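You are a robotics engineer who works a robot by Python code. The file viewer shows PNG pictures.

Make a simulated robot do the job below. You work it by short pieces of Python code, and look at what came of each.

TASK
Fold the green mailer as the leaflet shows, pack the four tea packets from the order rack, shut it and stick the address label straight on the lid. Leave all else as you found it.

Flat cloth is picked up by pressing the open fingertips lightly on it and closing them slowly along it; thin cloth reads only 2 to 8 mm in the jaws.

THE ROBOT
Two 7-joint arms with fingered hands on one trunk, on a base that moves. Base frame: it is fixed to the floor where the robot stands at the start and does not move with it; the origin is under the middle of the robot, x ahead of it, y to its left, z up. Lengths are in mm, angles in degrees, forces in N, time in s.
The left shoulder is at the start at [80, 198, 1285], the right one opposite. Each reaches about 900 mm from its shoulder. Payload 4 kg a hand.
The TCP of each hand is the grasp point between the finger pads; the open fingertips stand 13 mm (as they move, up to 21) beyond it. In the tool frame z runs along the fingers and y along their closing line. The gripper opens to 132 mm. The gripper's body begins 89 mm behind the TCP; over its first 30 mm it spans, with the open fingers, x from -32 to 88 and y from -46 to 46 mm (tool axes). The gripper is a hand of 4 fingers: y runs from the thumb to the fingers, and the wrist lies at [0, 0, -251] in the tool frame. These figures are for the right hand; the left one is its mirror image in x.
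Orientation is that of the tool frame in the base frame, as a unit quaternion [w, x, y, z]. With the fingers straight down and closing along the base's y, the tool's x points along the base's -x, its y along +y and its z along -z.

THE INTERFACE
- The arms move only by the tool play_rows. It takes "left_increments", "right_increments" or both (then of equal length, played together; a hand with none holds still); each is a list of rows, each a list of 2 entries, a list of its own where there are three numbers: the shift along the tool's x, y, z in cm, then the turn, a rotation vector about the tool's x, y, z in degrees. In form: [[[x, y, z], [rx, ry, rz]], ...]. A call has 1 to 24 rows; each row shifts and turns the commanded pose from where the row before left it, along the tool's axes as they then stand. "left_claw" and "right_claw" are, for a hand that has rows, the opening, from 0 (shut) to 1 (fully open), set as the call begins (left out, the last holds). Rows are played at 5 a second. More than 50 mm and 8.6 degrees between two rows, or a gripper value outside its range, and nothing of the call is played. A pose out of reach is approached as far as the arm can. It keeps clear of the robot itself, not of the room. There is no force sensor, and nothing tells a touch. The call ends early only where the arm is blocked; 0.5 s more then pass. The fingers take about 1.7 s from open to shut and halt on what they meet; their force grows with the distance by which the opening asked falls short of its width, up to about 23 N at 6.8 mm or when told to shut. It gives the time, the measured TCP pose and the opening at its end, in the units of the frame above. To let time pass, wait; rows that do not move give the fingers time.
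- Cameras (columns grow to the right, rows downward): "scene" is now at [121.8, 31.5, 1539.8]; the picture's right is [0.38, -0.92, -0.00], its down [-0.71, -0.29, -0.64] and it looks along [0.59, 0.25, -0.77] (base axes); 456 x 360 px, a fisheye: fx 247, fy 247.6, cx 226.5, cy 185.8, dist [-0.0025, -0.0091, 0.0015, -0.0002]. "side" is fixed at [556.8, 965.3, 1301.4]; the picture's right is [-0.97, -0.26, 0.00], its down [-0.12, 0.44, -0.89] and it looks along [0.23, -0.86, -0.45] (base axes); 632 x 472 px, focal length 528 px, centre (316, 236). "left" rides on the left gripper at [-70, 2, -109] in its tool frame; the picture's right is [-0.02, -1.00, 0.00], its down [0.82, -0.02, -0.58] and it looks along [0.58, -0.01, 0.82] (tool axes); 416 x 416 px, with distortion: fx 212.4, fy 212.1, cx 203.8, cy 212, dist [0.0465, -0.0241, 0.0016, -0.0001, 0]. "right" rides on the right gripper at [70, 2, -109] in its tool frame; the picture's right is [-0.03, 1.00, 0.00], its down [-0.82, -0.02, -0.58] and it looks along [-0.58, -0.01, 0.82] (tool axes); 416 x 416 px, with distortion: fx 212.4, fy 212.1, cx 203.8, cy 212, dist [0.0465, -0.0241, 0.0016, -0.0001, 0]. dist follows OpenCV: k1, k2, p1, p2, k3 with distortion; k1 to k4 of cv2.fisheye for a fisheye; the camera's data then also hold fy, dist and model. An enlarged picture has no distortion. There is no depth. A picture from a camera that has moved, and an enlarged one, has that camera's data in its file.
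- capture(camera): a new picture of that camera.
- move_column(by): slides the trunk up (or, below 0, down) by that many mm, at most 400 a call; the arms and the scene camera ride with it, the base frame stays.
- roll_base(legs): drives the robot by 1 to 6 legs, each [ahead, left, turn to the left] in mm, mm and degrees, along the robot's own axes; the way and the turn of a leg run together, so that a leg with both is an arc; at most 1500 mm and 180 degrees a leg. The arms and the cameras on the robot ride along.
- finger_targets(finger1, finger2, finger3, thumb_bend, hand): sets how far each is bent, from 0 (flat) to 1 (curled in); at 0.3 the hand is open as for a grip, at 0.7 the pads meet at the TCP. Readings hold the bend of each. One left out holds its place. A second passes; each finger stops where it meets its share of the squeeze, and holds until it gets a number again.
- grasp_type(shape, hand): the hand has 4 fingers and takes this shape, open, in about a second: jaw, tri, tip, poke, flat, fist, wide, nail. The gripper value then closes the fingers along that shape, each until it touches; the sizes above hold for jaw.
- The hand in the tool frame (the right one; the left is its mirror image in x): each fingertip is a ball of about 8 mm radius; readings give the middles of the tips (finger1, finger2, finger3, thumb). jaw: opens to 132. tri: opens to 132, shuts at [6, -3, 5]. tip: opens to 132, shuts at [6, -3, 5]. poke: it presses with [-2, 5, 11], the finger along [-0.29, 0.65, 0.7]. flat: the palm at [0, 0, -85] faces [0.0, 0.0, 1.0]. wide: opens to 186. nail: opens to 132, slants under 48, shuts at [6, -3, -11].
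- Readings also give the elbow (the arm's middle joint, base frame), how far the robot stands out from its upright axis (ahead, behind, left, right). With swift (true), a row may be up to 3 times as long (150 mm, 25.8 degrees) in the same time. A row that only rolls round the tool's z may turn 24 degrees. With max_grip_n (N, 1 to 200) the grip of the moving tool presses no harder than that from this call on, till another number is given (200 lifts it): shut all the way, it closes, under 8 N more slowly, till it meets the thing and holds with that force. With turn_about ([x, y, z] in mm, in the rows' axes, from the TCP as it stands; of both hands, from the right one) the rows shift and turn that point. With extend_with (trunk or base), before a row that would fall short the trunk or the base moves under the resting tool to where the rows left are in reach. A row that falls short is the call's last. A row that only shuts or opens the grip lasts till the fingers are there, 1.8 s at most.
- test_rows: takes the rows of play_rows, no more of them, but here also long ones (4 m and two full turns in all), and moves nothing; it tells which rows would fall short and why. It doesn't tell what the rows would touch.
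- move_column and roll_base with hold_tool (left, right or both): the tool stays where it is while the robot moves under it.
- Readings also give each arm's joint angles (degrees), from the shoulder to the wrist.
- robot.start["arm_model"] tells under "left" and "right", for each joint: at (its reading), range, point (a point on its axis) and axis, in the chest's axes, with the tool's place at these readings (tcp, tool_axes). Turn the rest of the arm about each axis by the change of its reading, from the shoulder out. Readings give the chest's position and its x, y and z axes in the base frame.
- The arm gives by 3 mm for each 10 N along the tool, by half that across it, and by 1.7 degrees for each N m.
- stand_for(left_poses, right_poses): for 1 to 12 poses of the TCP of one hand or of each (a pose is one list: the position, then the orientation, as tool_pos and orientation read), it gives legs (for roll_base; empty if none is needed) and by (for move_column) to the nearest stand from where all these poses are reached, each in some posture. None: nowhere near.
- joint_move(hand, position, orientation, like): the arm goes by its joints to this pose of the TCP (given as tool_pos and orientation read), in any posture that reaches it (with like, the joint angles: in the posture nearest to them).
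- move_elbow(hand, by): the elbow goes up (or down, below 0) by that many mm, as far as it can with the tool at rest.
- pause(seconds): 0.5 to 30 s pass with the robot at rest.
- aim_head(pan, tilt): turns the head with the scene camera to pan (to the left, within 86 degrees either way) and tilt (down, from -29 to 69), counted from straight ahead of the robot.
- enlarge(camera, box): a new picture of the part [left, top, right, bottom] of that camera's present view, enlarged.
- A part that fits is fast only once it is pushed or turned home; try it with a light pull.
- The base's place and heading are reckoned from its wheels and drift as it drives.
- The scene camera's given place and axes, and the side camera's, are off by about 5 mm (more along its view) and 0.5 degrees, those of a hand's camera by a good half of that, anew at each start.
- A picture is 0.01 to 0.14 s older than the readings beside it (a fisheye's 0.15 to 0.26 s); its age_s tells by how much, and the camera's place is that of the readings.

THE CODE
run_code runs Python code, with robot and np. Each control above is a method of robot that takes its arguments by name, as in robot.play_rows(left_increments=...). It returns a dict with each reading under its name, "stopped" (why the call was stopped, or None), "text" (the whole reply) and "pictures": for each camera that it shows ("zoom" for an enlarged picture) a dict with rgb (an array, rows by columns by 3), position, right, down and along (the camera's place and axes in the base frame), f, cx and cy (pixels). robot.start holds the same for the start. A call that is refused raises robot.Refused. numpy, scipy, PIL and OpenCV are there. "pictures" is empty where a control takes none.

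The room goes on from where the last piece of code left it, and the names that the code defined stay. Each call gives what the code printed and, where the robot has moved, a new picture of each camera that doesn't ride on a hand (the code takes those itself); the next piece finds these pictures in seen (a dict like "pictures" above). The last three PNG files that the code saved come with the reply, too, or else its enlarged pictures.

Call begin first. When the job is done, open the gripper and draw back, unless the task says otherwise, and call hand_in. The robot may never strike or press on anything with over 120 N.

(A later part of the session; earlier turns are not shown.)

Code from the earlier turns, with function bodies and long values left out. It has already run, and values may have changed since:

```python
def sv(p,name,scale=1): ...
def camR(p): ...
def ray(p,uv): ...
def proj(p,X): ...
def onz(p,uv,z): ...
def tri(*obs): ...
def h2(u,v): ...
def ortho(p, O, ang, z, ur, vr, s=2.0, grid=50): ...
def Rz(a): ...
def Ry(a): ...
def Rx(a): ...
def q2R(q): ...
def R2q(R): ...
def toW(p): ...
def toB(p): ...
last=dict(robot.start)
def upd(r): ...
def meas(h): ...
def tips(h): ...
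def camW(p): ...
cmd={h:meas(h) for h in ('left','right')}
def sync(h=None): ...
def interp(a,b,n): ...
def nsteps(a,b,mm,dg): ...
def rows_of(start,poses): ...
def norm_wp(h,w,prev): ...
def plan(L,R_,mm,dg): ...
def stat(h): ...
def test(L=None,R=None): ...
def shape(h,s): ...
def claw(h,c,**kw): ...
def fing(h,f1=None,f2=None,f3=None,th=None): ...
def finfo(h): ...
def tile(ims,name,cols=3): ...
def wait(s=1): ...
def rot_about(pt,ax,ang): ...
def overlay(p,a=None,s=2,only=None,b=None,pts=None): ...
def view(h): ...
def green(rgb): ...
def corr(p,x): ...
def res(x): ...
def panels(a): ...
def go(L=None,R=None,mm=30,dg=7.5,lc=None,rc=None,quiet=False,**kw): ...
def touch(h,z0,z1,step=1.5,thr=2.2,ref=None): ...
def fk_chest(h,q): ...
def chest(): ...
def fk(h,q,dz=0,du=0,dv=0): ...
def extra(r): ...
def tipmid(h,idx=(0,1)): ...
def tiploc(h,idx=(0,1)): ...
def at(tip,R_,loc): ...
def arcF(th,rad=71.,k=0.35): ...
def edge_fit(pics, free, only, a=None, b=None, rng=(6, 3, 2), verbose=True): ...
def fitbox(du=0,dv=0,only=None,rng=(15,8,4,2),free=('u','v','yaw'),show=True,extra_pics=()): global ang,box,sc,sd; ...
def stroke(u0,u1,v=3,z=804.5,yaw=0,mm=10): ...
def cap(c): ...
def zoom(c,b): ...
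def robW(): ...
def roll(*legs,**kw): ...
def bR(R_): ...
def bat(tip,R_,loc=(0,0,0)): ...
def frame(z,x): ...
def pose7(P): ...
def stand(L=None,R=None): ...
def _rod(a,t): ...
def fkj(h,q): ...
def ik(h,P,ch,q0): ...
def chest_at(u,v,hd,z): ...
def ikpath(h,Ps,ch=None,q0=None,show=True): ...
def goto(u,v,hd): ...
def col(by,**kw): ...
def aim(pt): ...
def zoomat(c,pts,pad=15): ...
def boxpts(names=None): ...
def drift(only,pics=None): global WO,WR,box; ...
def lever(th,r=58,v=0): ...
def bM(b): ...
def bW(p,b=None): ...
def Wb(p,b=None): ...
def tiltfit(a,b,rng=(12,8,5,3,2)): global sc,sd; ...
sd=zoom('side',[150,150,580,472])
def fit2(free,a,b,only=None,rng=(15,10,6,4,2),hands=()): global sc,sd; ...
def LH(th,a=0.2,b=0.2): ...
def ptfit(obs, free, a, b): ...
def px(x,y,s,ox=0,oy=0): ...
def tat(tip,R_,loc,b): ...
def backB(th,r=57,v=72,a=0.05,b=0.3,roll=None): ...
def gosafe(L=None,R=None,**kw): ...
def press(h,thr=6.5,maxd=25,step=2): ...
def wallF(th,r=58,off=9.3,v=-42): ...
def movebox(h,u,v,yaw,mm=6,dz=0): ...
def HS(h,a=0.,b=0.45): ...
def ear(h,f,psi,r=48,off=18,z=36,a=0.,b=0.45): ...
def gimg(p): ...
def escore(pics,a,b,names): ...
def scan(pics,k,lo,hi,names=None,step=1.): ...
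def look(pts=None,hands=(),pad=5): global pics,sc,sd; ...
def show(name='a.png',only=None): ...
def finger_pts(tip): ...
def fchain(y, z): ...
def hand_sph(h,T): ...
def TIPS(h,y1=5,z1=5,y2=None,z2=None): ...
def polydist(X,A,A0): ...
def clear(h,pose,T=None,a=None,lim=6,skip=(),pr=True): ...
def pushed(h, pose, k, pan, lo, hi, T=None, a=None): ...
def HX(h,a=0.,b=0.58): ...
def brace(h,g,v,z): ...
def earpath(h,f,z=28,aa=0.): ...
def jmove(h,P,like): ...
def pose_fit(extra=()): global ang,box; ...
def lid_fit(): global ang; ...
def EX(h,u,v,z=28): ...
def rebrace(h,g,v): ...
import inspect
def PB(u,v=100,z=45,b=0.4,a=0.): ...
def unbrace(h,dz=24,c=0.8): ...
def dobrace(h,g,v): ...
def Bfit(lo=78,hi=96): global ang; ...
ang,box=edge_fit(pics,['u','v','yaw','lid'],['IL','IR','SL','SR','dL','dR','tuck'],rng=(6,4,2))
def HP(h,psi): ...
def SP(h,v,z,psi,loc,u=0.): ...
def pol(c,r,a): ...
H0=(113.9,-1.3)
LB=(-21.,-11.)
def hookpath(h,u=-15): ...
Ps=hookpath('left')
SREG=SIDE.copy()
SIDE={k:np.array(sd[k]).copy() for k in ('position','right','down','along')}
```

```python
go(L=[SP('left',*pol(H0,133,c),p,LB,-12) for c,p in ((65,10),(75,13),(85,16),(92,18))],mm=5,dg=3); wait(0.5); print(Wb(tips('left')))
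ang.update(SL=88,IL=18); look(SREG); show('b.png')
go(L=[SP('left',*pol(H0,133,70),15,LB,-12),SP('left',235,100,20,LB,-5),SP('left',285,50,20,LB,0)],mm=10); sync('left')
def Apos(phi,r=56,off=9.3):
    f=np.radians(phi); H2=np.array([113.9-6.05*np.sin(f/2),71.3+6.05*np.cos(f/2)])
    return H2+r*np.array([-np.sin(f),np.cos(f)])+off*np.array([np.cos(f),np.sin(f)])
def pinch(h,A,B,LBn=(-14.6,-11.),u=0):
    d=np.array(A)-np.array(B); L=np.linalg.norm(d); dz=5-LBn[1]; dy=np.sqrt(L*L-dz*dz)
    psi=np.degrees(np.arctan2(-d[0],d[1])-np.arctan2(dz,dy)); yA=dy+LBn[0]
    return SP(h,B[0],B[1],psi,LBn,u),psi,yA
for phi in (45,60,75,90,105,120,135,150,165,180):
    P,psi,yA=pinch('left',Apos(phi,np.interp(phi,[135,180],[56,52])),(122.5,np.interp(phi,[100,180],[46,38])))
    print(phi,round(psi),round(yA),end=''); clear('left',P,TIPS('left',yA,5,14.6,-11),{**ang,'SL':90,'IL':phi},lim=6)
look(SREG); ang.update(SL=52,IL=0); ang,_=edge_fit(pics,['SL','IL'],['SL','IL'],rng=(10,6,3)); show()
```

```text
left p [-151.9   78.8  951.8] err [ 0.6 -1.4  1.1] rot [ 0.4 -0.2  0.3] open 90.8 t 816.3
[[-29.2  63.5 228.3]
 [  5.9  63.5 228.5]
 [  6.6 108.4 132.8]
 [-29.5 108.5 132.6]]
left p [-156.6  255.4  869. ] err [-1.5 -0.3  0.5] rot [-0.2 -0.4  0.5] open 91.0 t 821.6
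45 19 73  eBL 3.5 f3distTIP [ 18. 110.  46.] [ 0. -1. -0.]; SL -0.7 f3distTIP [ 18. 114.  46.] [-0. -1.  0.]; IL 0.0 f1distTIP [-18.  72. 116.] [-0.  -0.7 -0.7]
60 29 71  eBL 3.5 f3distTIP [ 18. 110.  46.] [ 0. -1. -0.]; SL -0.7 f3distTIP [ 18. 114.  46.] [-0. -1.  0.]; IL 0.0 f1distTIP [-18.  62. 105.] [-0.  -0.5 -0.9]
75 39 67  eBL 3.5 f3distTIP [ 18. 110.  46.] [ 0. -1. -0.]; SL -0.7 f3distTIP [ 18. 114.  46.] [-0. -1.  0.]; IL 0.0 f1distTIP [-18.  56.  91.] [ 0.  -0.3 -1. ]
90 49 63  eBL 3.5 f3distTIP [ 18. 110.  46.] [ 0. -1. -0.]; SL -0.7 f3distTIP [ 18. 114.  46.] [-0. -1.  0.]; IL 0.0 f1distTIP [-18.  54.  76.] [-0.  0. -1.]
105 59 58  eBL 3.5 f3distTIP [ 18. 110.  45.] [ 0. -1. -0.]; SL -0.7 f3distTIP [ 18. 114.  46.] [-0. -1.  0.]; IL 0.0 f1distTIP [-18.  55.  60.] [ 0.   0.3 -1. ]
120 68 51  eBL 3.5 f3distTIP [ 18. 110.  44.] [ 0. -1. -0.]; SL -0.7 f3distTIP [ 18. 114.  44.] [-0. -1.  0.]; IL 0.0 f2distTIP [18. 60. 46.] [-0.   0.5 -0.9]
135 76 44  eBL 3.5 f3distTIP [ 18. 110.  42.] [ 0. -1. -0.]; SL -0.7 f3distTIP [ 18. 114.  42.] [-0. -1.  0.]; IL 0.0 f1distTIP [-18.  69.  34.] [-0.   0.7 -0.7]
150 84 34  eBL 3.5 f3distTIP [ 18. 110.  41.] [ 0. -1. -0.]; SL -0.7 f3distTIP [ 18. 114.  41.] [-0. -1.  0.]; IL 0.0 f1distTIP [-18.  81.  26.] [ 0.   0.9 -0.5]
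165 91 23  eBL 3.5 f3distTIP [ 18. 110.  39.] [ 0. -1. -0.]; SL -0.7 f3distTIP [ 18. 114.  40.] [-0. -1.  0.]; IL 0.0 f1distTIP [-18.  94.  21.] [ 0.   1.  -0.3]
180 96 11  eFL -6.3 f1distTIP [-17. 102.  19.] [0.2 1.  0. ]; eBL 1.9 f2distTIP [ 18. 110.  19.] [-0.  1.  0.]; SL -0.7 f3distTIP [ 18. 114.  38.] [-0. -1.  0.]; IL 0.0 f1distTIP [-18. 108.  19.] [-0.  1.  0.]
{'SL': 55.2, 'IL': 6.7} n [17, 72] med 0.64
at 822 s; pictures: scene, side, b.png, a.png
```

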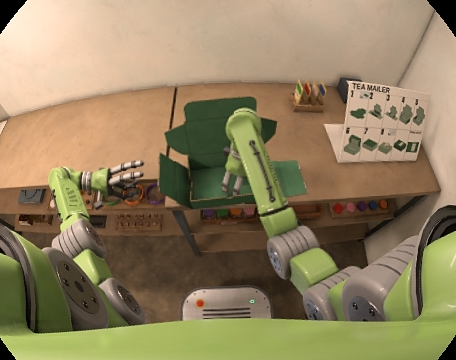

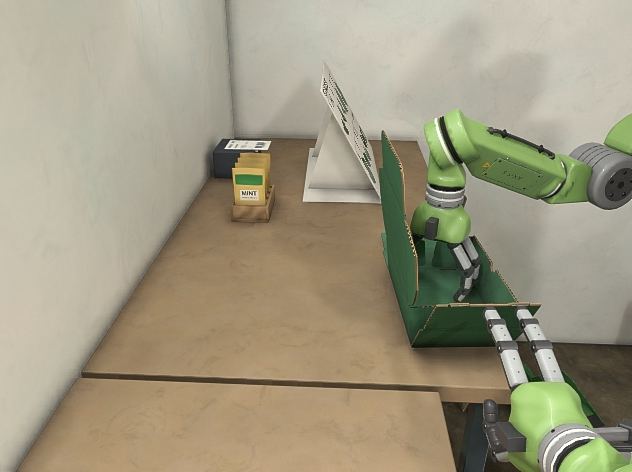

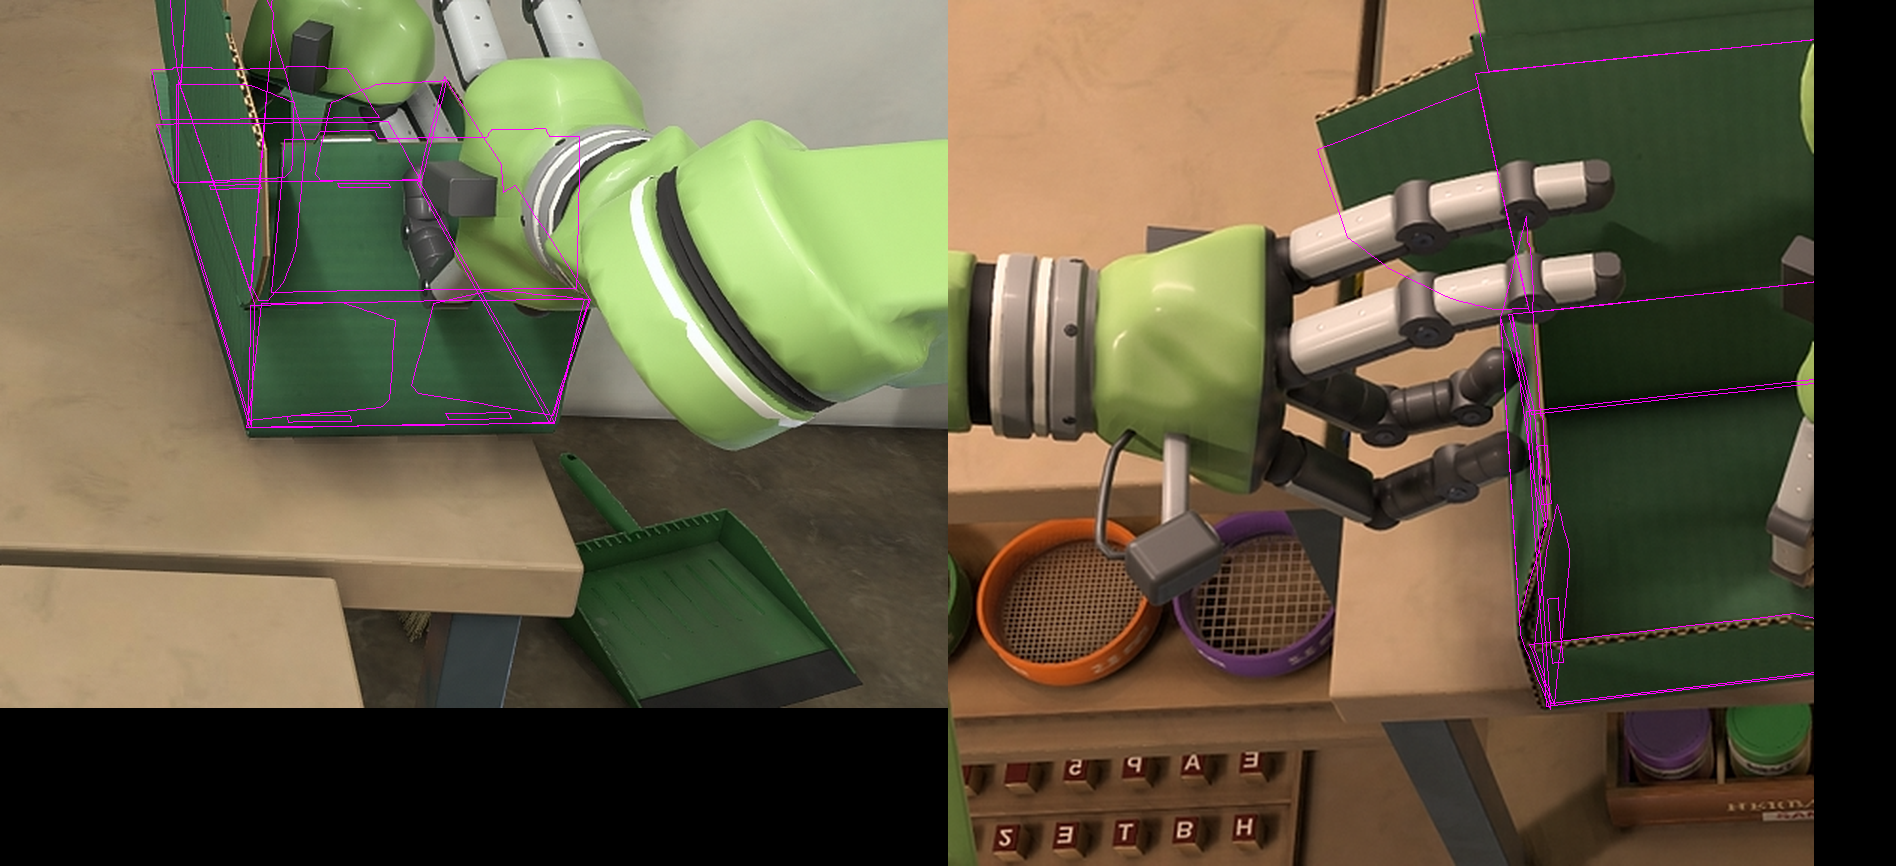

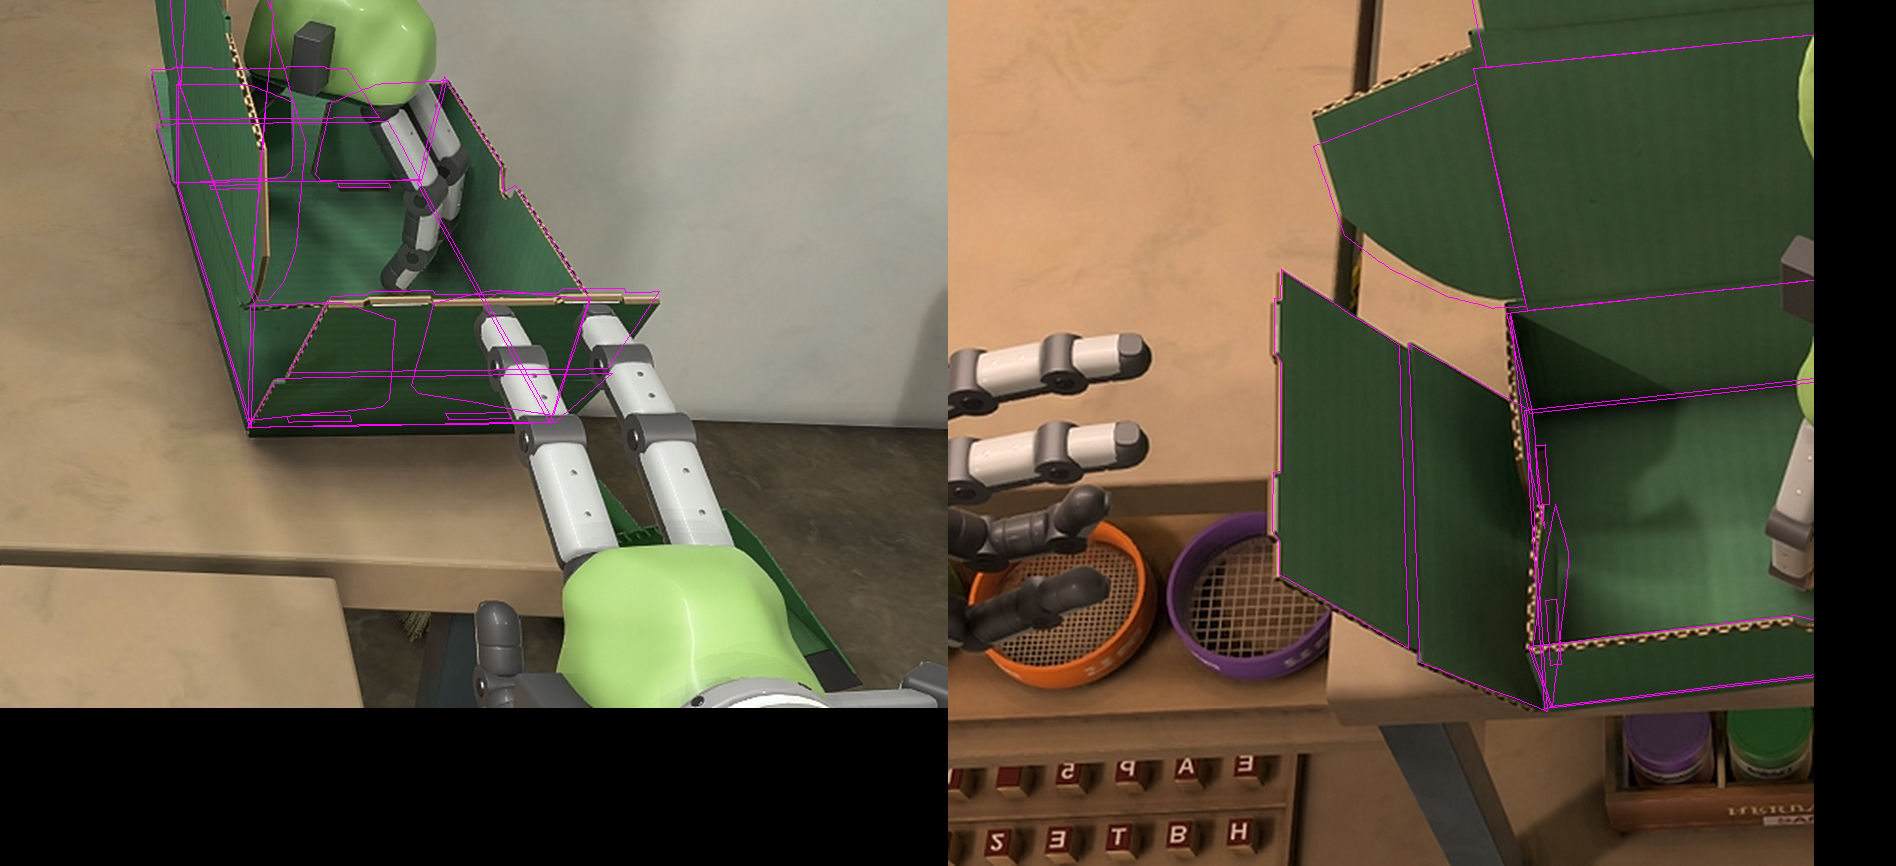

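```python
shape('left','nail'); claw('left',0.1); wait(2); finfo('left'); fing('left',0.3,0.3); wait(2.5); finfo('left')
LA=(74.,5.)
path=[SP('left',250,100,25,LA),SP('left',*pol(H0,134,46),25,LA)]+[SP('left',*pol(H0,134,c),p,LA) for c,p in ((55,24),(65,23),(75,22),(85,21),(92,20))]+[SP('left',*Apos(20),19.5,LA),SP('left',*Apos(32),19,LA)]
T=last['left_fingertips']
for P,(S,I) in zip(path,[(55,5),(55,5),(57,7),(64,10),(72,14),(82,16),(88,18),(90,20),(90,32)]): clear('left',P,T,{**ang,'SL':S,'IL':I},lim=6)
gosafe(L=path[:2],mm=10); sync('left')
gosafe(L=path[2:],mm=5,dg=3); wait(0.5); print(Wb(tips('left')))
ang.update(SL=90,IL=32); look(SREG); show()
```

```text
left nail 12.7 [0.72, 0.72, 0.72, 0.56] [[-17.8, 14.5, -10.8], [18.5, 14.3, -10.8], [18.7, -14.1, -10.3], [-17.8, -14.6, -10.8]]
left fingers 75.6 [0.3, 0.3, 0.72, 0.52] [[-18.4, 73.8, 4.6], [17.5, 72.9, 5.5], [18.7, -14.1, -10.3], [-18.1, -14.6, -9.6]]
  
  
  IL 2.9 f1distTIP [-18. 180. 114.] [ 0.  -0.9  0.4]
  IL -1.2 f2distTIP [ 18. 163. 121.] [ 0.  -1.   0.3]
  IL -2.0 f2distTIP [ 18. 141. 127.] [ 0.  -1.   0.1]
  IL -0.2 f2distTIP [ 17. 117. 130.] [ 0.  -1.  -0.1]
  IL -0.7 f2distTIP [ 18. 101. 129.] [ 0.  -1.  -0.3]
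  IL -0.5 f2distTIP [ 18.  94. 129.] [ 0.  -0.9 -0.3]
  IL -0.7 f2distTIP [ 17.  83. 124.] [-0.  -0.8 -0.5]
left p [-151.9  231.5  833.3] err [1.1 0.3 0.7] rot [ 0.3  0.3 -0.2] open 75.8 t 833.4
left p [-144.4  108.4  863.1] err [-1.6  0.4 -0.6] rot [-0.2 -0.1 -0. ] open 75.6 t 840.1
[[-20.2  90.7 127.1]
 [ 16.   91.  127.2]
 [ 17.1 133.9  50.8]
 [-19.6 135.1  50.3]]
at 841 s; pictures: scene, side, a.png
```

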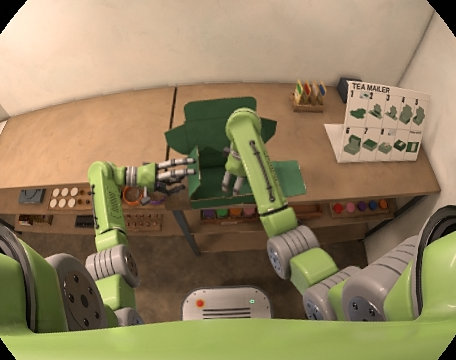

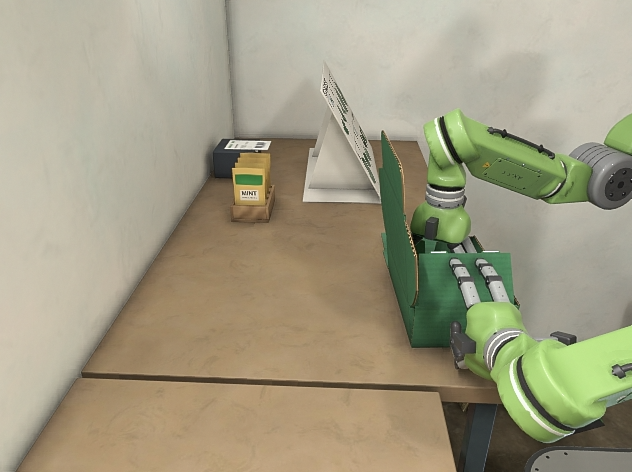

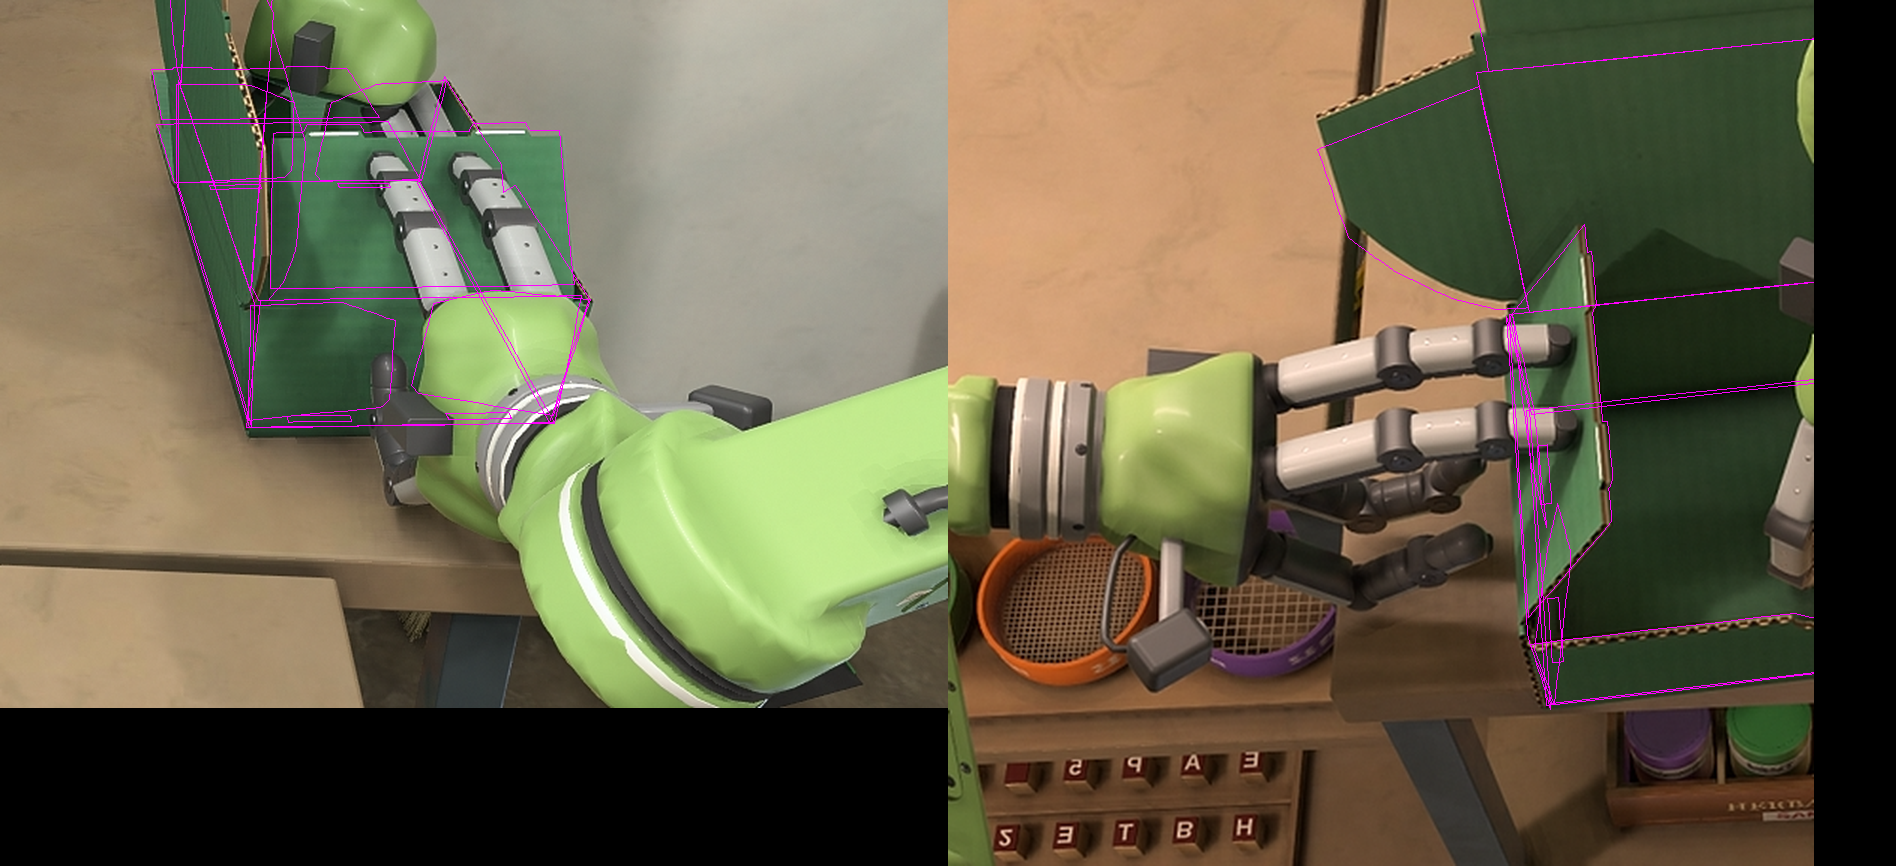

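```python
LBN=(-14.3,-10.5)
def rollpose(h,phi,vB=None,zB=None,r=None,off=9.3):
    r=np.interp(phi,[135,180],[56,52]) if r is None else r
    B=(np.interp(phi,[45,100],[124.5,122.8]) if vB is None else vB, np.interp(phi,[100,180],[46,38]) if zB is None else zB)
    return pinch(h,Apos(phi,r,off),B,LBN)
def rollstep(h,phi,**kw):
    P,psi,yA=rollpose(h,phi,**kw); b=0.3+(74-yA)/165
    go(**{h[0].upper():[P]},mm=4,dg=2.5,quiet=True); fing(h,b,b)
    t=Wb(tips(h)); print(phi,'psi',round(psi),'yA',round(yA,1),'A',t[:2].mean(0)[1:],'want',Apos(phi,56),'B',t[2,1:],t[3,1:],'err',meas(h)[0]-cmd[h][0],last[h+'_bend'])
test(L=[rollpose('left',p)[0] for p in (45,75,105,135,165,180)])
for phi in (45,58,70,82,94,104,114,122): rollstep('left',phi)
ang.update(SL=90,IL=122); look(SREG,hands=['left']); show()
```

```text
every row is in reach
left fingertips at the last pose, as now bent (base frame): [[512.0, 233.0, 812.0], [546.0, 244.0, 812.0], [521.0, 323.0, 840.0], [486.0, 313.0, 840.0]]
45 psi 21 yA 74.1 A [ 78.5 121.6] want [ 78.6 123.1] B [124.7  46.5] [125.4  45.6] err [-0.8  0.5  0.4] [0.3, 0.31, 0.72, 0.52]
58 psi 29 yA 72.3 A [ 67.8 114.1] want [ 68.4 114.2] B [123.5  45.5] [123.5  44.1] err [-1.5 -0.5 -0.6] [0.31, 0.31, 0.72, 0.52]
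70 psi 37 yA 69.8 A [ 61.1 103.3] want [ 61.  104.1] B [123.4  45.3] [123.9  43.4] err [-1.3 -0.1 -0.8] [0.32, 0.32, 0.72, 0.52]
82 psi 44 yA 66.5 A [56.  92.2] want [55.8 92.9] B [123.   46.4] [123.6  44.8] err [ 0.2 -0.9 -0.1] [0.34, 0.37, 0.71, 0.52]
94 psi 52 yA 62.3 A [55.4 79.4] want [53.  80.8] B [123.   47.1] [123.7  45.7] err [-1.8 -0.7  0.5] [0.39, 0.39, 0.71, 0.97]
104 psi 58 yA 58.6 A [54.3 66.9] want [52.5 70.5] B [123.9  44.8] [124.7  43.4] err [-0.4  0.6 -1.4] [0.39, 0.42, 0.71, 0.99]
114 psi 64 yA 54.7 A [53.4 58.9] want [53.9 60.3] B [122.3  45. ] [121.7  43.4] err [-0.6 -1.  -0.3] [0.43, 0.41, 0.71, 0.96]
122 psi 69 yA 51.1 A [53. 54.] want [56.2 52.4] B [122.6  45. ] [122.   43.4] err [-1.9 -0.8  0.6] [0.42, 0.42, 0.71, 0.93]
at 861 s; pictures: scene, side, a.png
```

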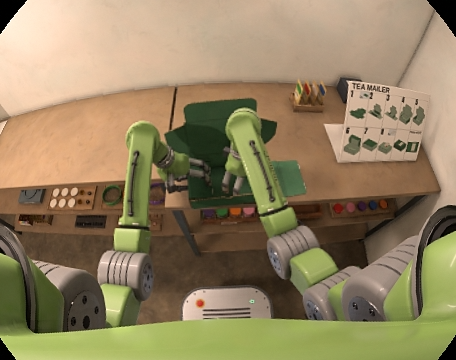

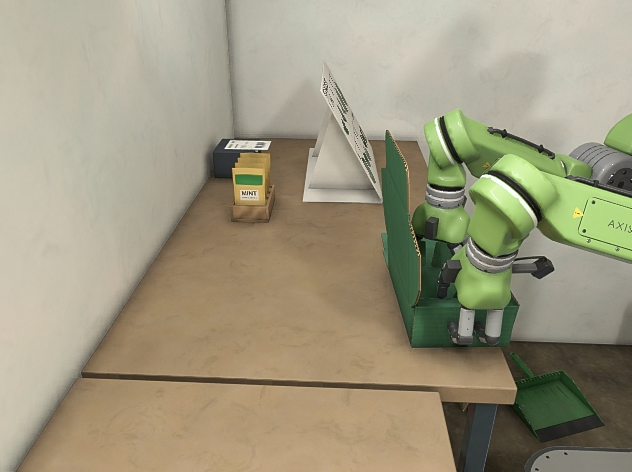

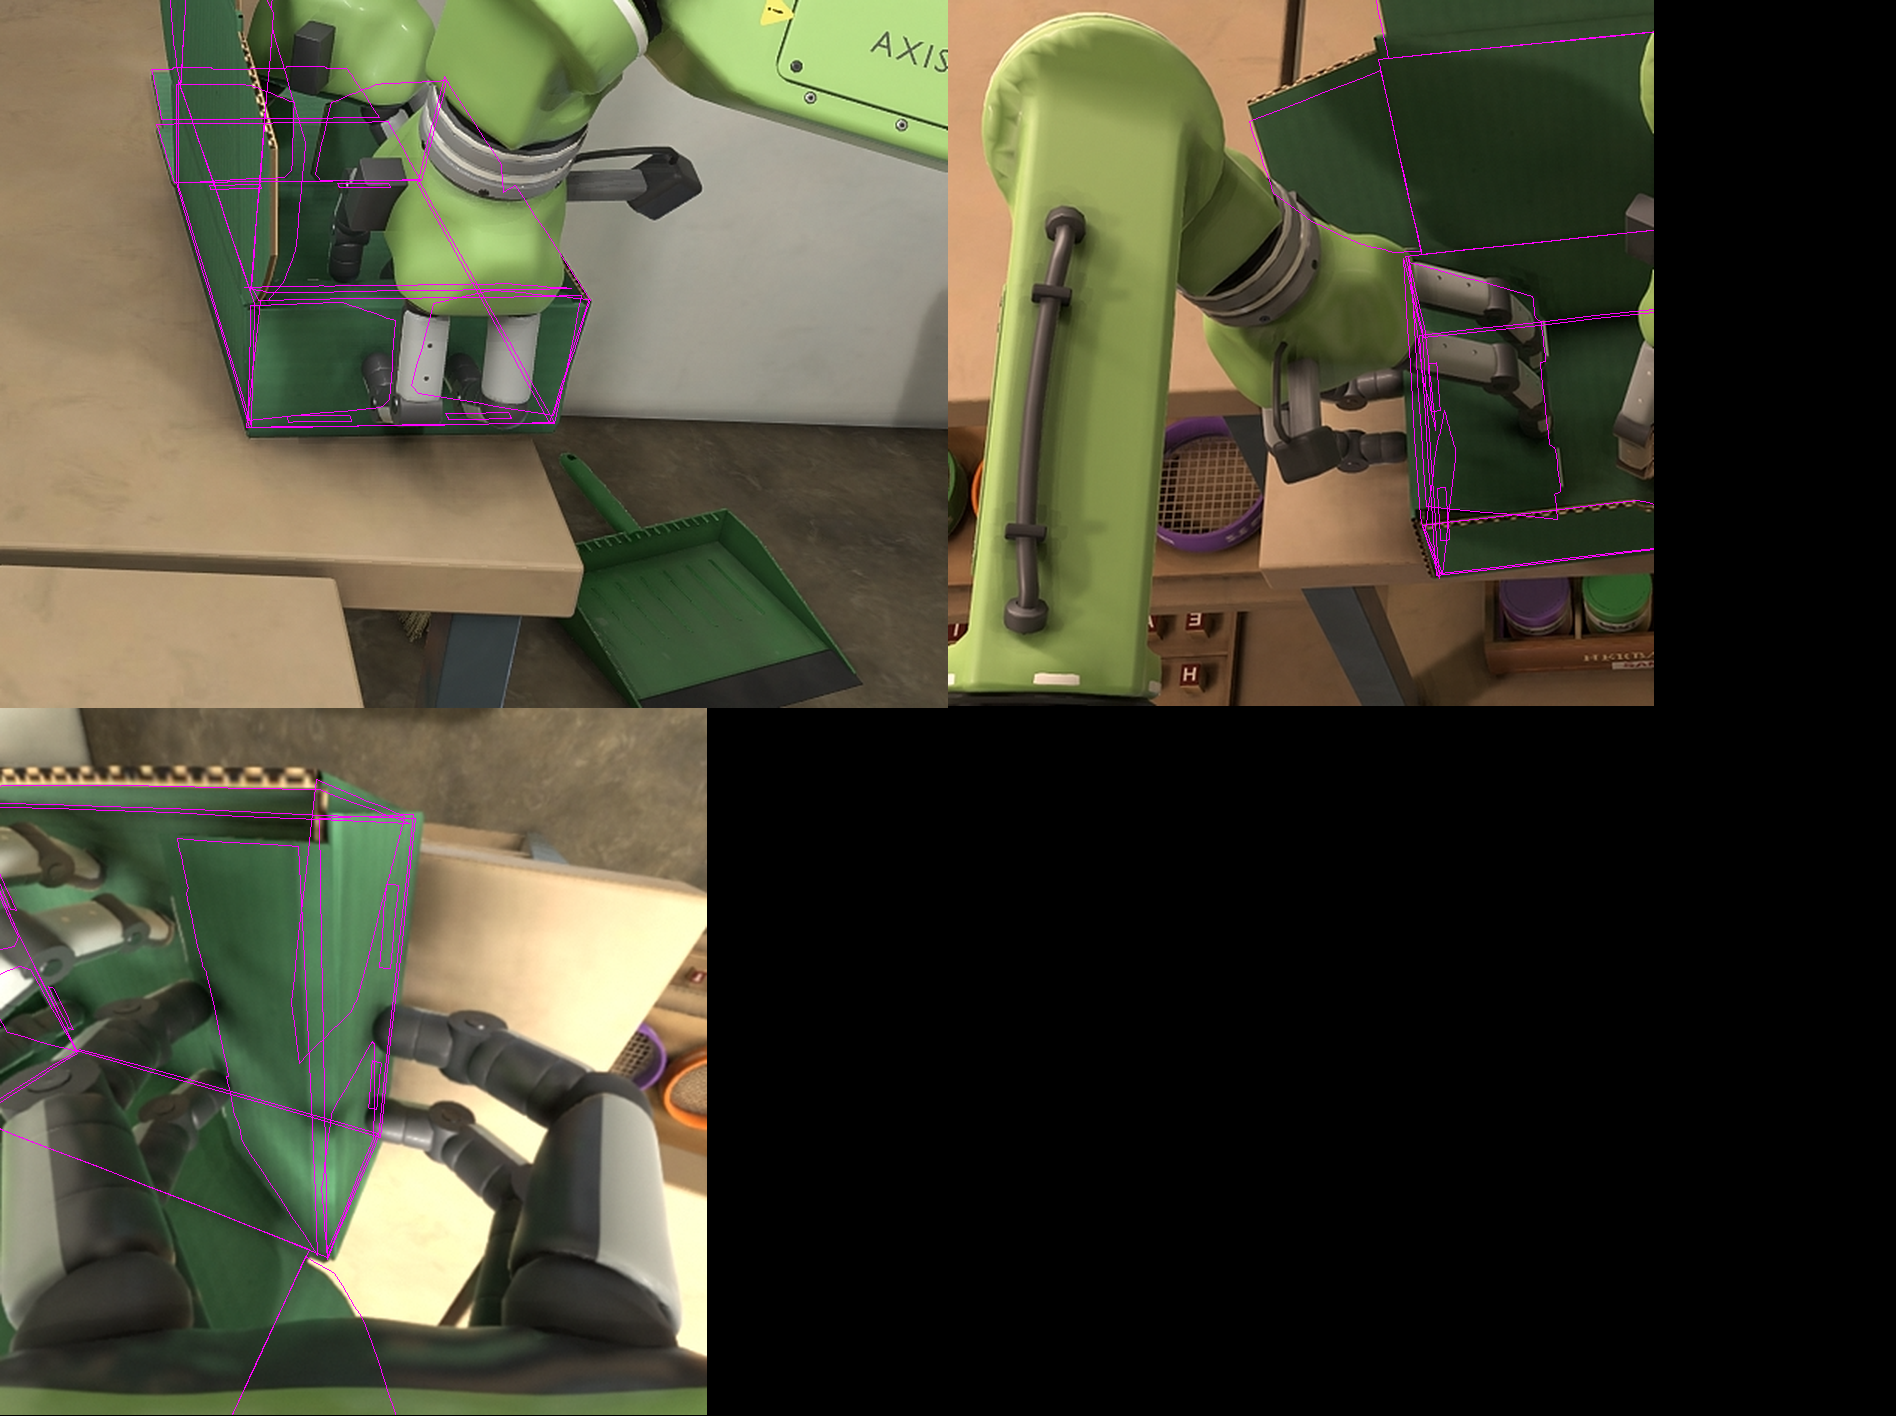

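```python
for phi in (130,138,146,153,160): rollstep('left',phi)
wait(1); print(Wb(tips('left')))
ang.update(SL=90,IL=158); look(SREG,hands=['left','right']); show(only=['IL','slot138','slot1-38'])
```

```text
130 psi 74 yA 47.1 A [56.4 44.7] want [59.5 45. ] B [122.3  42.8] [121.9  41.2] err [-1.2 -0.9 -0.9] [0.46, 0.44, 0.71, 0.93]
138 psi 79 yA 42.5 A [67.5 36.3] want [63.9 38.1] B [121.9  42.1] [121.7  40.4] err [-1.3 -1.3 -0.8] [0.52, 0.53, 0.71, 0.93]
146 psi 83 yA 37.3 A [73.9 30.4] want [69.1 31.8] B [122.4  41.7] [122.3  40. ] err [-1.5 -0.8 -0.4] [0.55, 0.55, 0.71, 0.96]
153 psi 86 yA 32.5 A [76.5 27.3] want [74.3 27. ] B [122.5  40.8] [122.7  40.1] err [-0.  -0.4 -0.6] [0.56, 0.57, 0.71, 0.52]
160 psi 89 yA 27.5 A [83.8 23.5] want [80.  22.9] B [122.   38.9] [122.1  38.3] err [ 0.5 -0.9 -1.9] [0.61, 0.61, 0.71, 0.53]
[[-17.3  83.7  23.2]
 [ 18.8  83.8  24. ]
 [ 18.7 122.   39. ]
 [-18.6 122.1  38.4]]
at 873 s; pictures: scene, side, a.png
```

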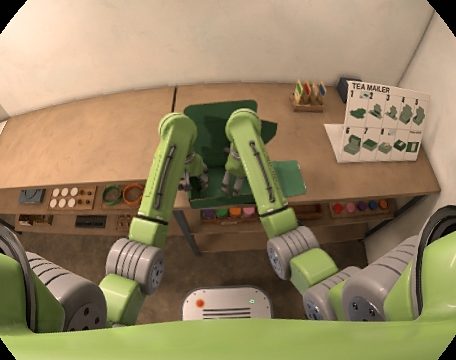

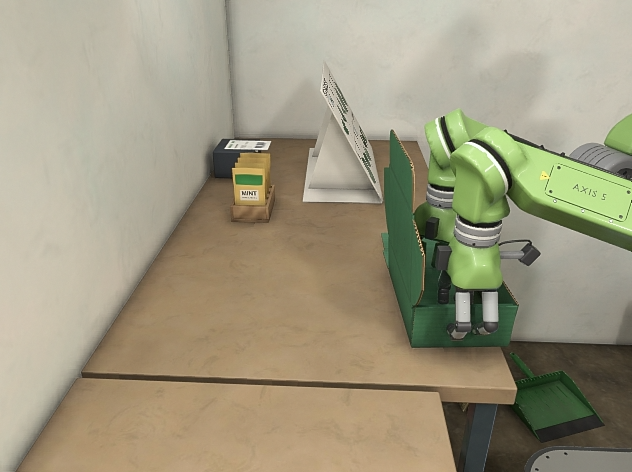

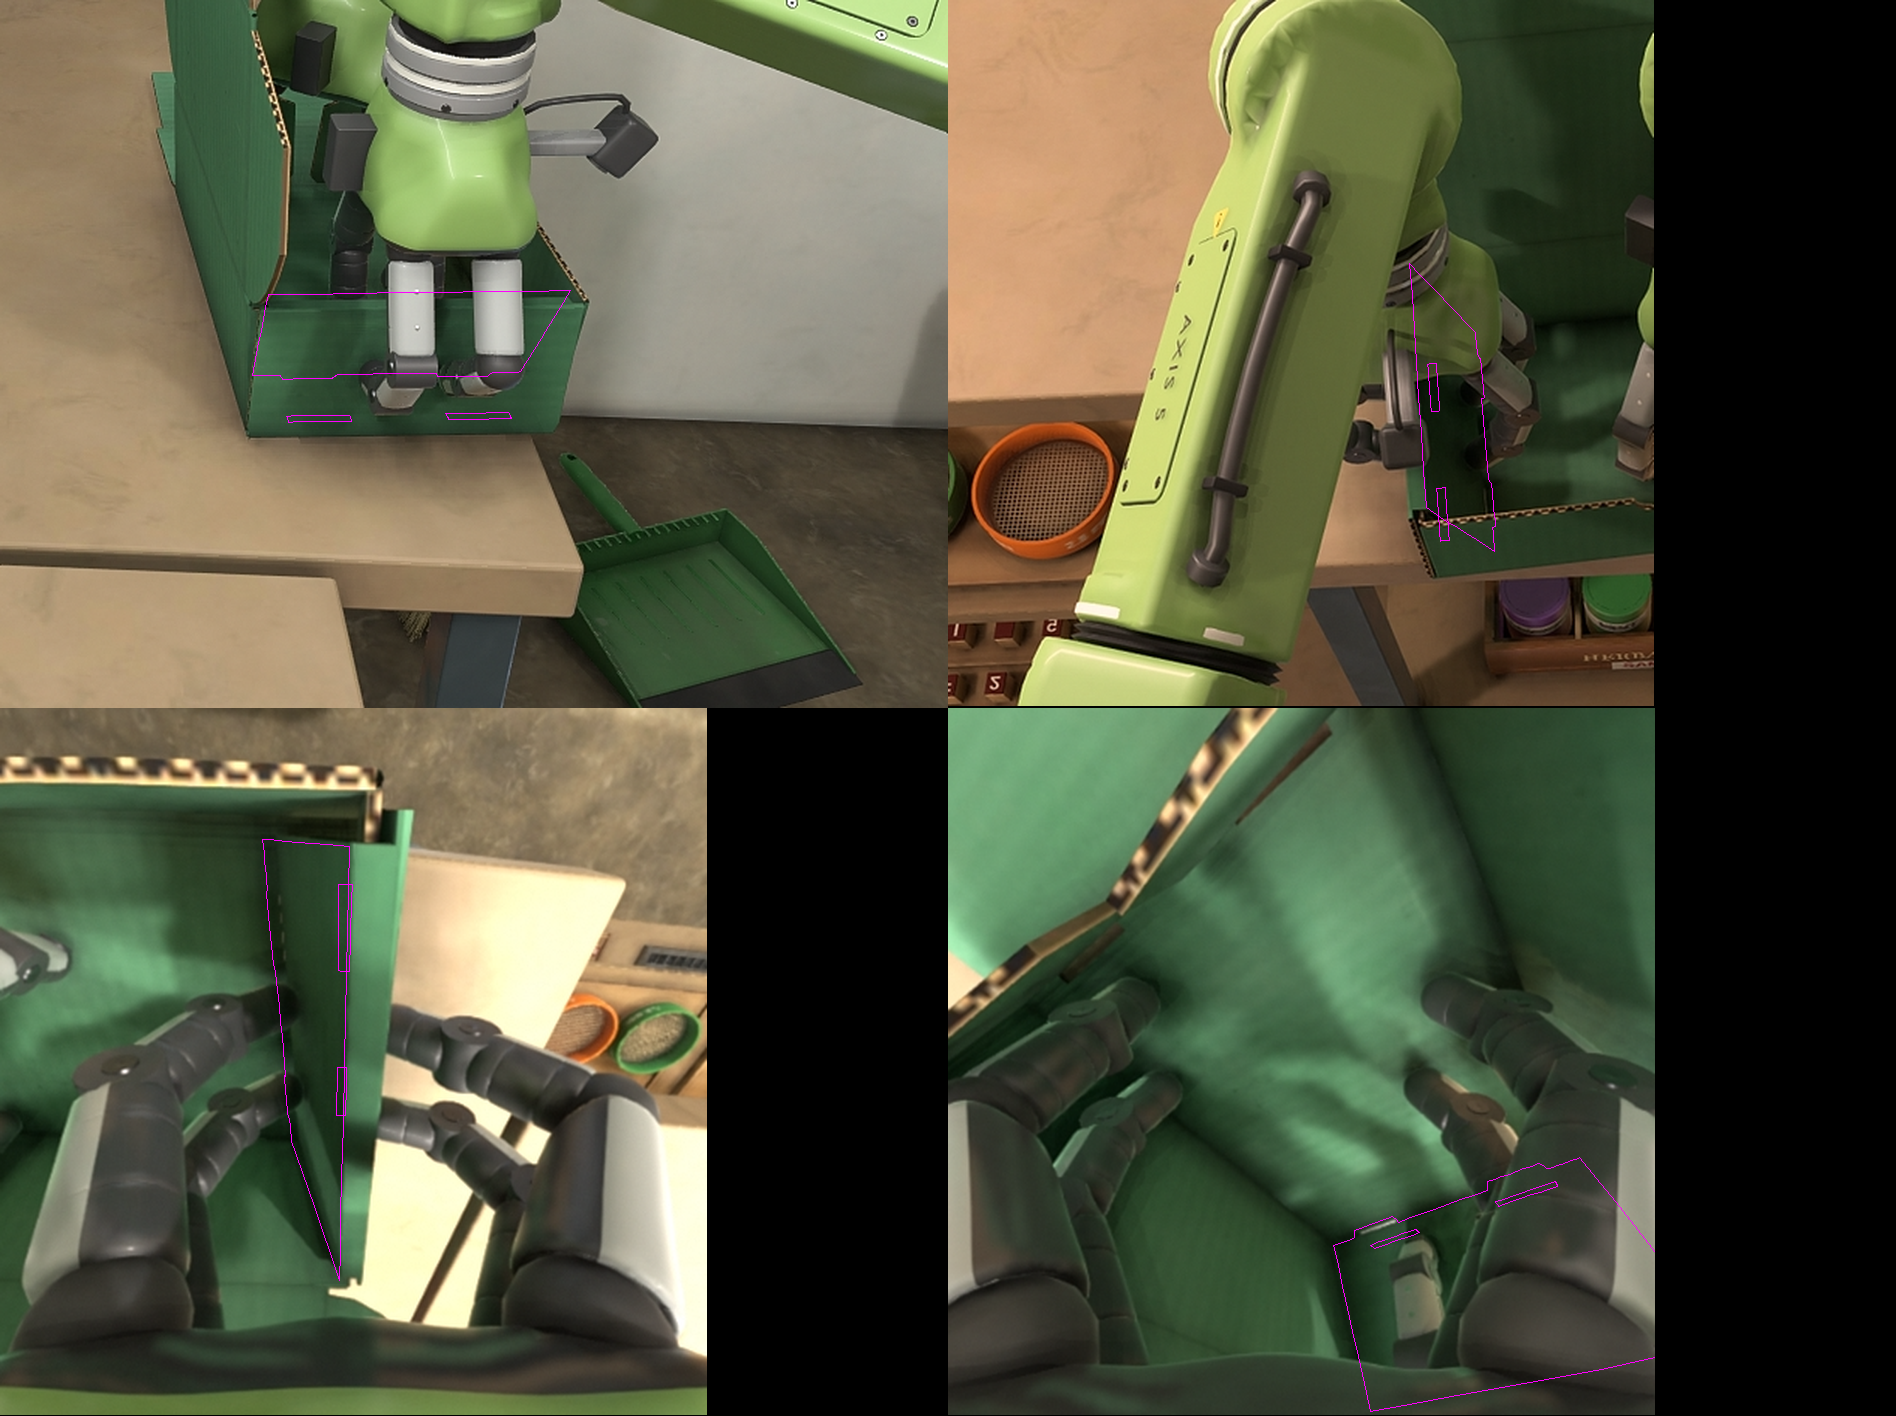

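```python
for phi in (167,173,180): rollstep('left',phi)
wait(1); print(Wb(tips('left')))
ang.update(SL=90,IL=180)
def tabview(h,s):
    pts=bW([[-75,s*85,-3],[75,s*85,-3],[-75,s*112,20],[75,s*112,20]]); return zoomat(h,pts,10)
look(SREG,hands=['left']); pics.append(tabview('right',1)); show(only=['slot138','slot1-38'])
```

```text
167 psi 92 yA 22.3 A [84.2 21.1] want [86.2 19.5] B [122.8  38.8] [122.2  39.1] err [-0.2 -0.9 -0.2] [0.6, 0.6, 0.71, 0.52]
173 psi 95 yA 17.7 A [84.7 20.6] want [91.8 17.2] B [120.8  39.5] [121.1  39.4] err [ 1.4 -3.9  2.2] [0.61, 0.61, 0.7, 0.51]
180 psi 97 yA 12.1 A [85.1 20.2] want [98.6 15.3] B [122.4  40.4] [122.8  40.4] err [ 1.5 -4.7  3.6] [0.61, 0.61, 0.69, 0.51]
[[-16.8  85.1  19.7]
 [ 19.1  85.1  20.9]
 [ 19.  122.4  40.4]
 [-17.3 122.8  40.4]]
at 880 s; pictures: scene, side, a.png
```

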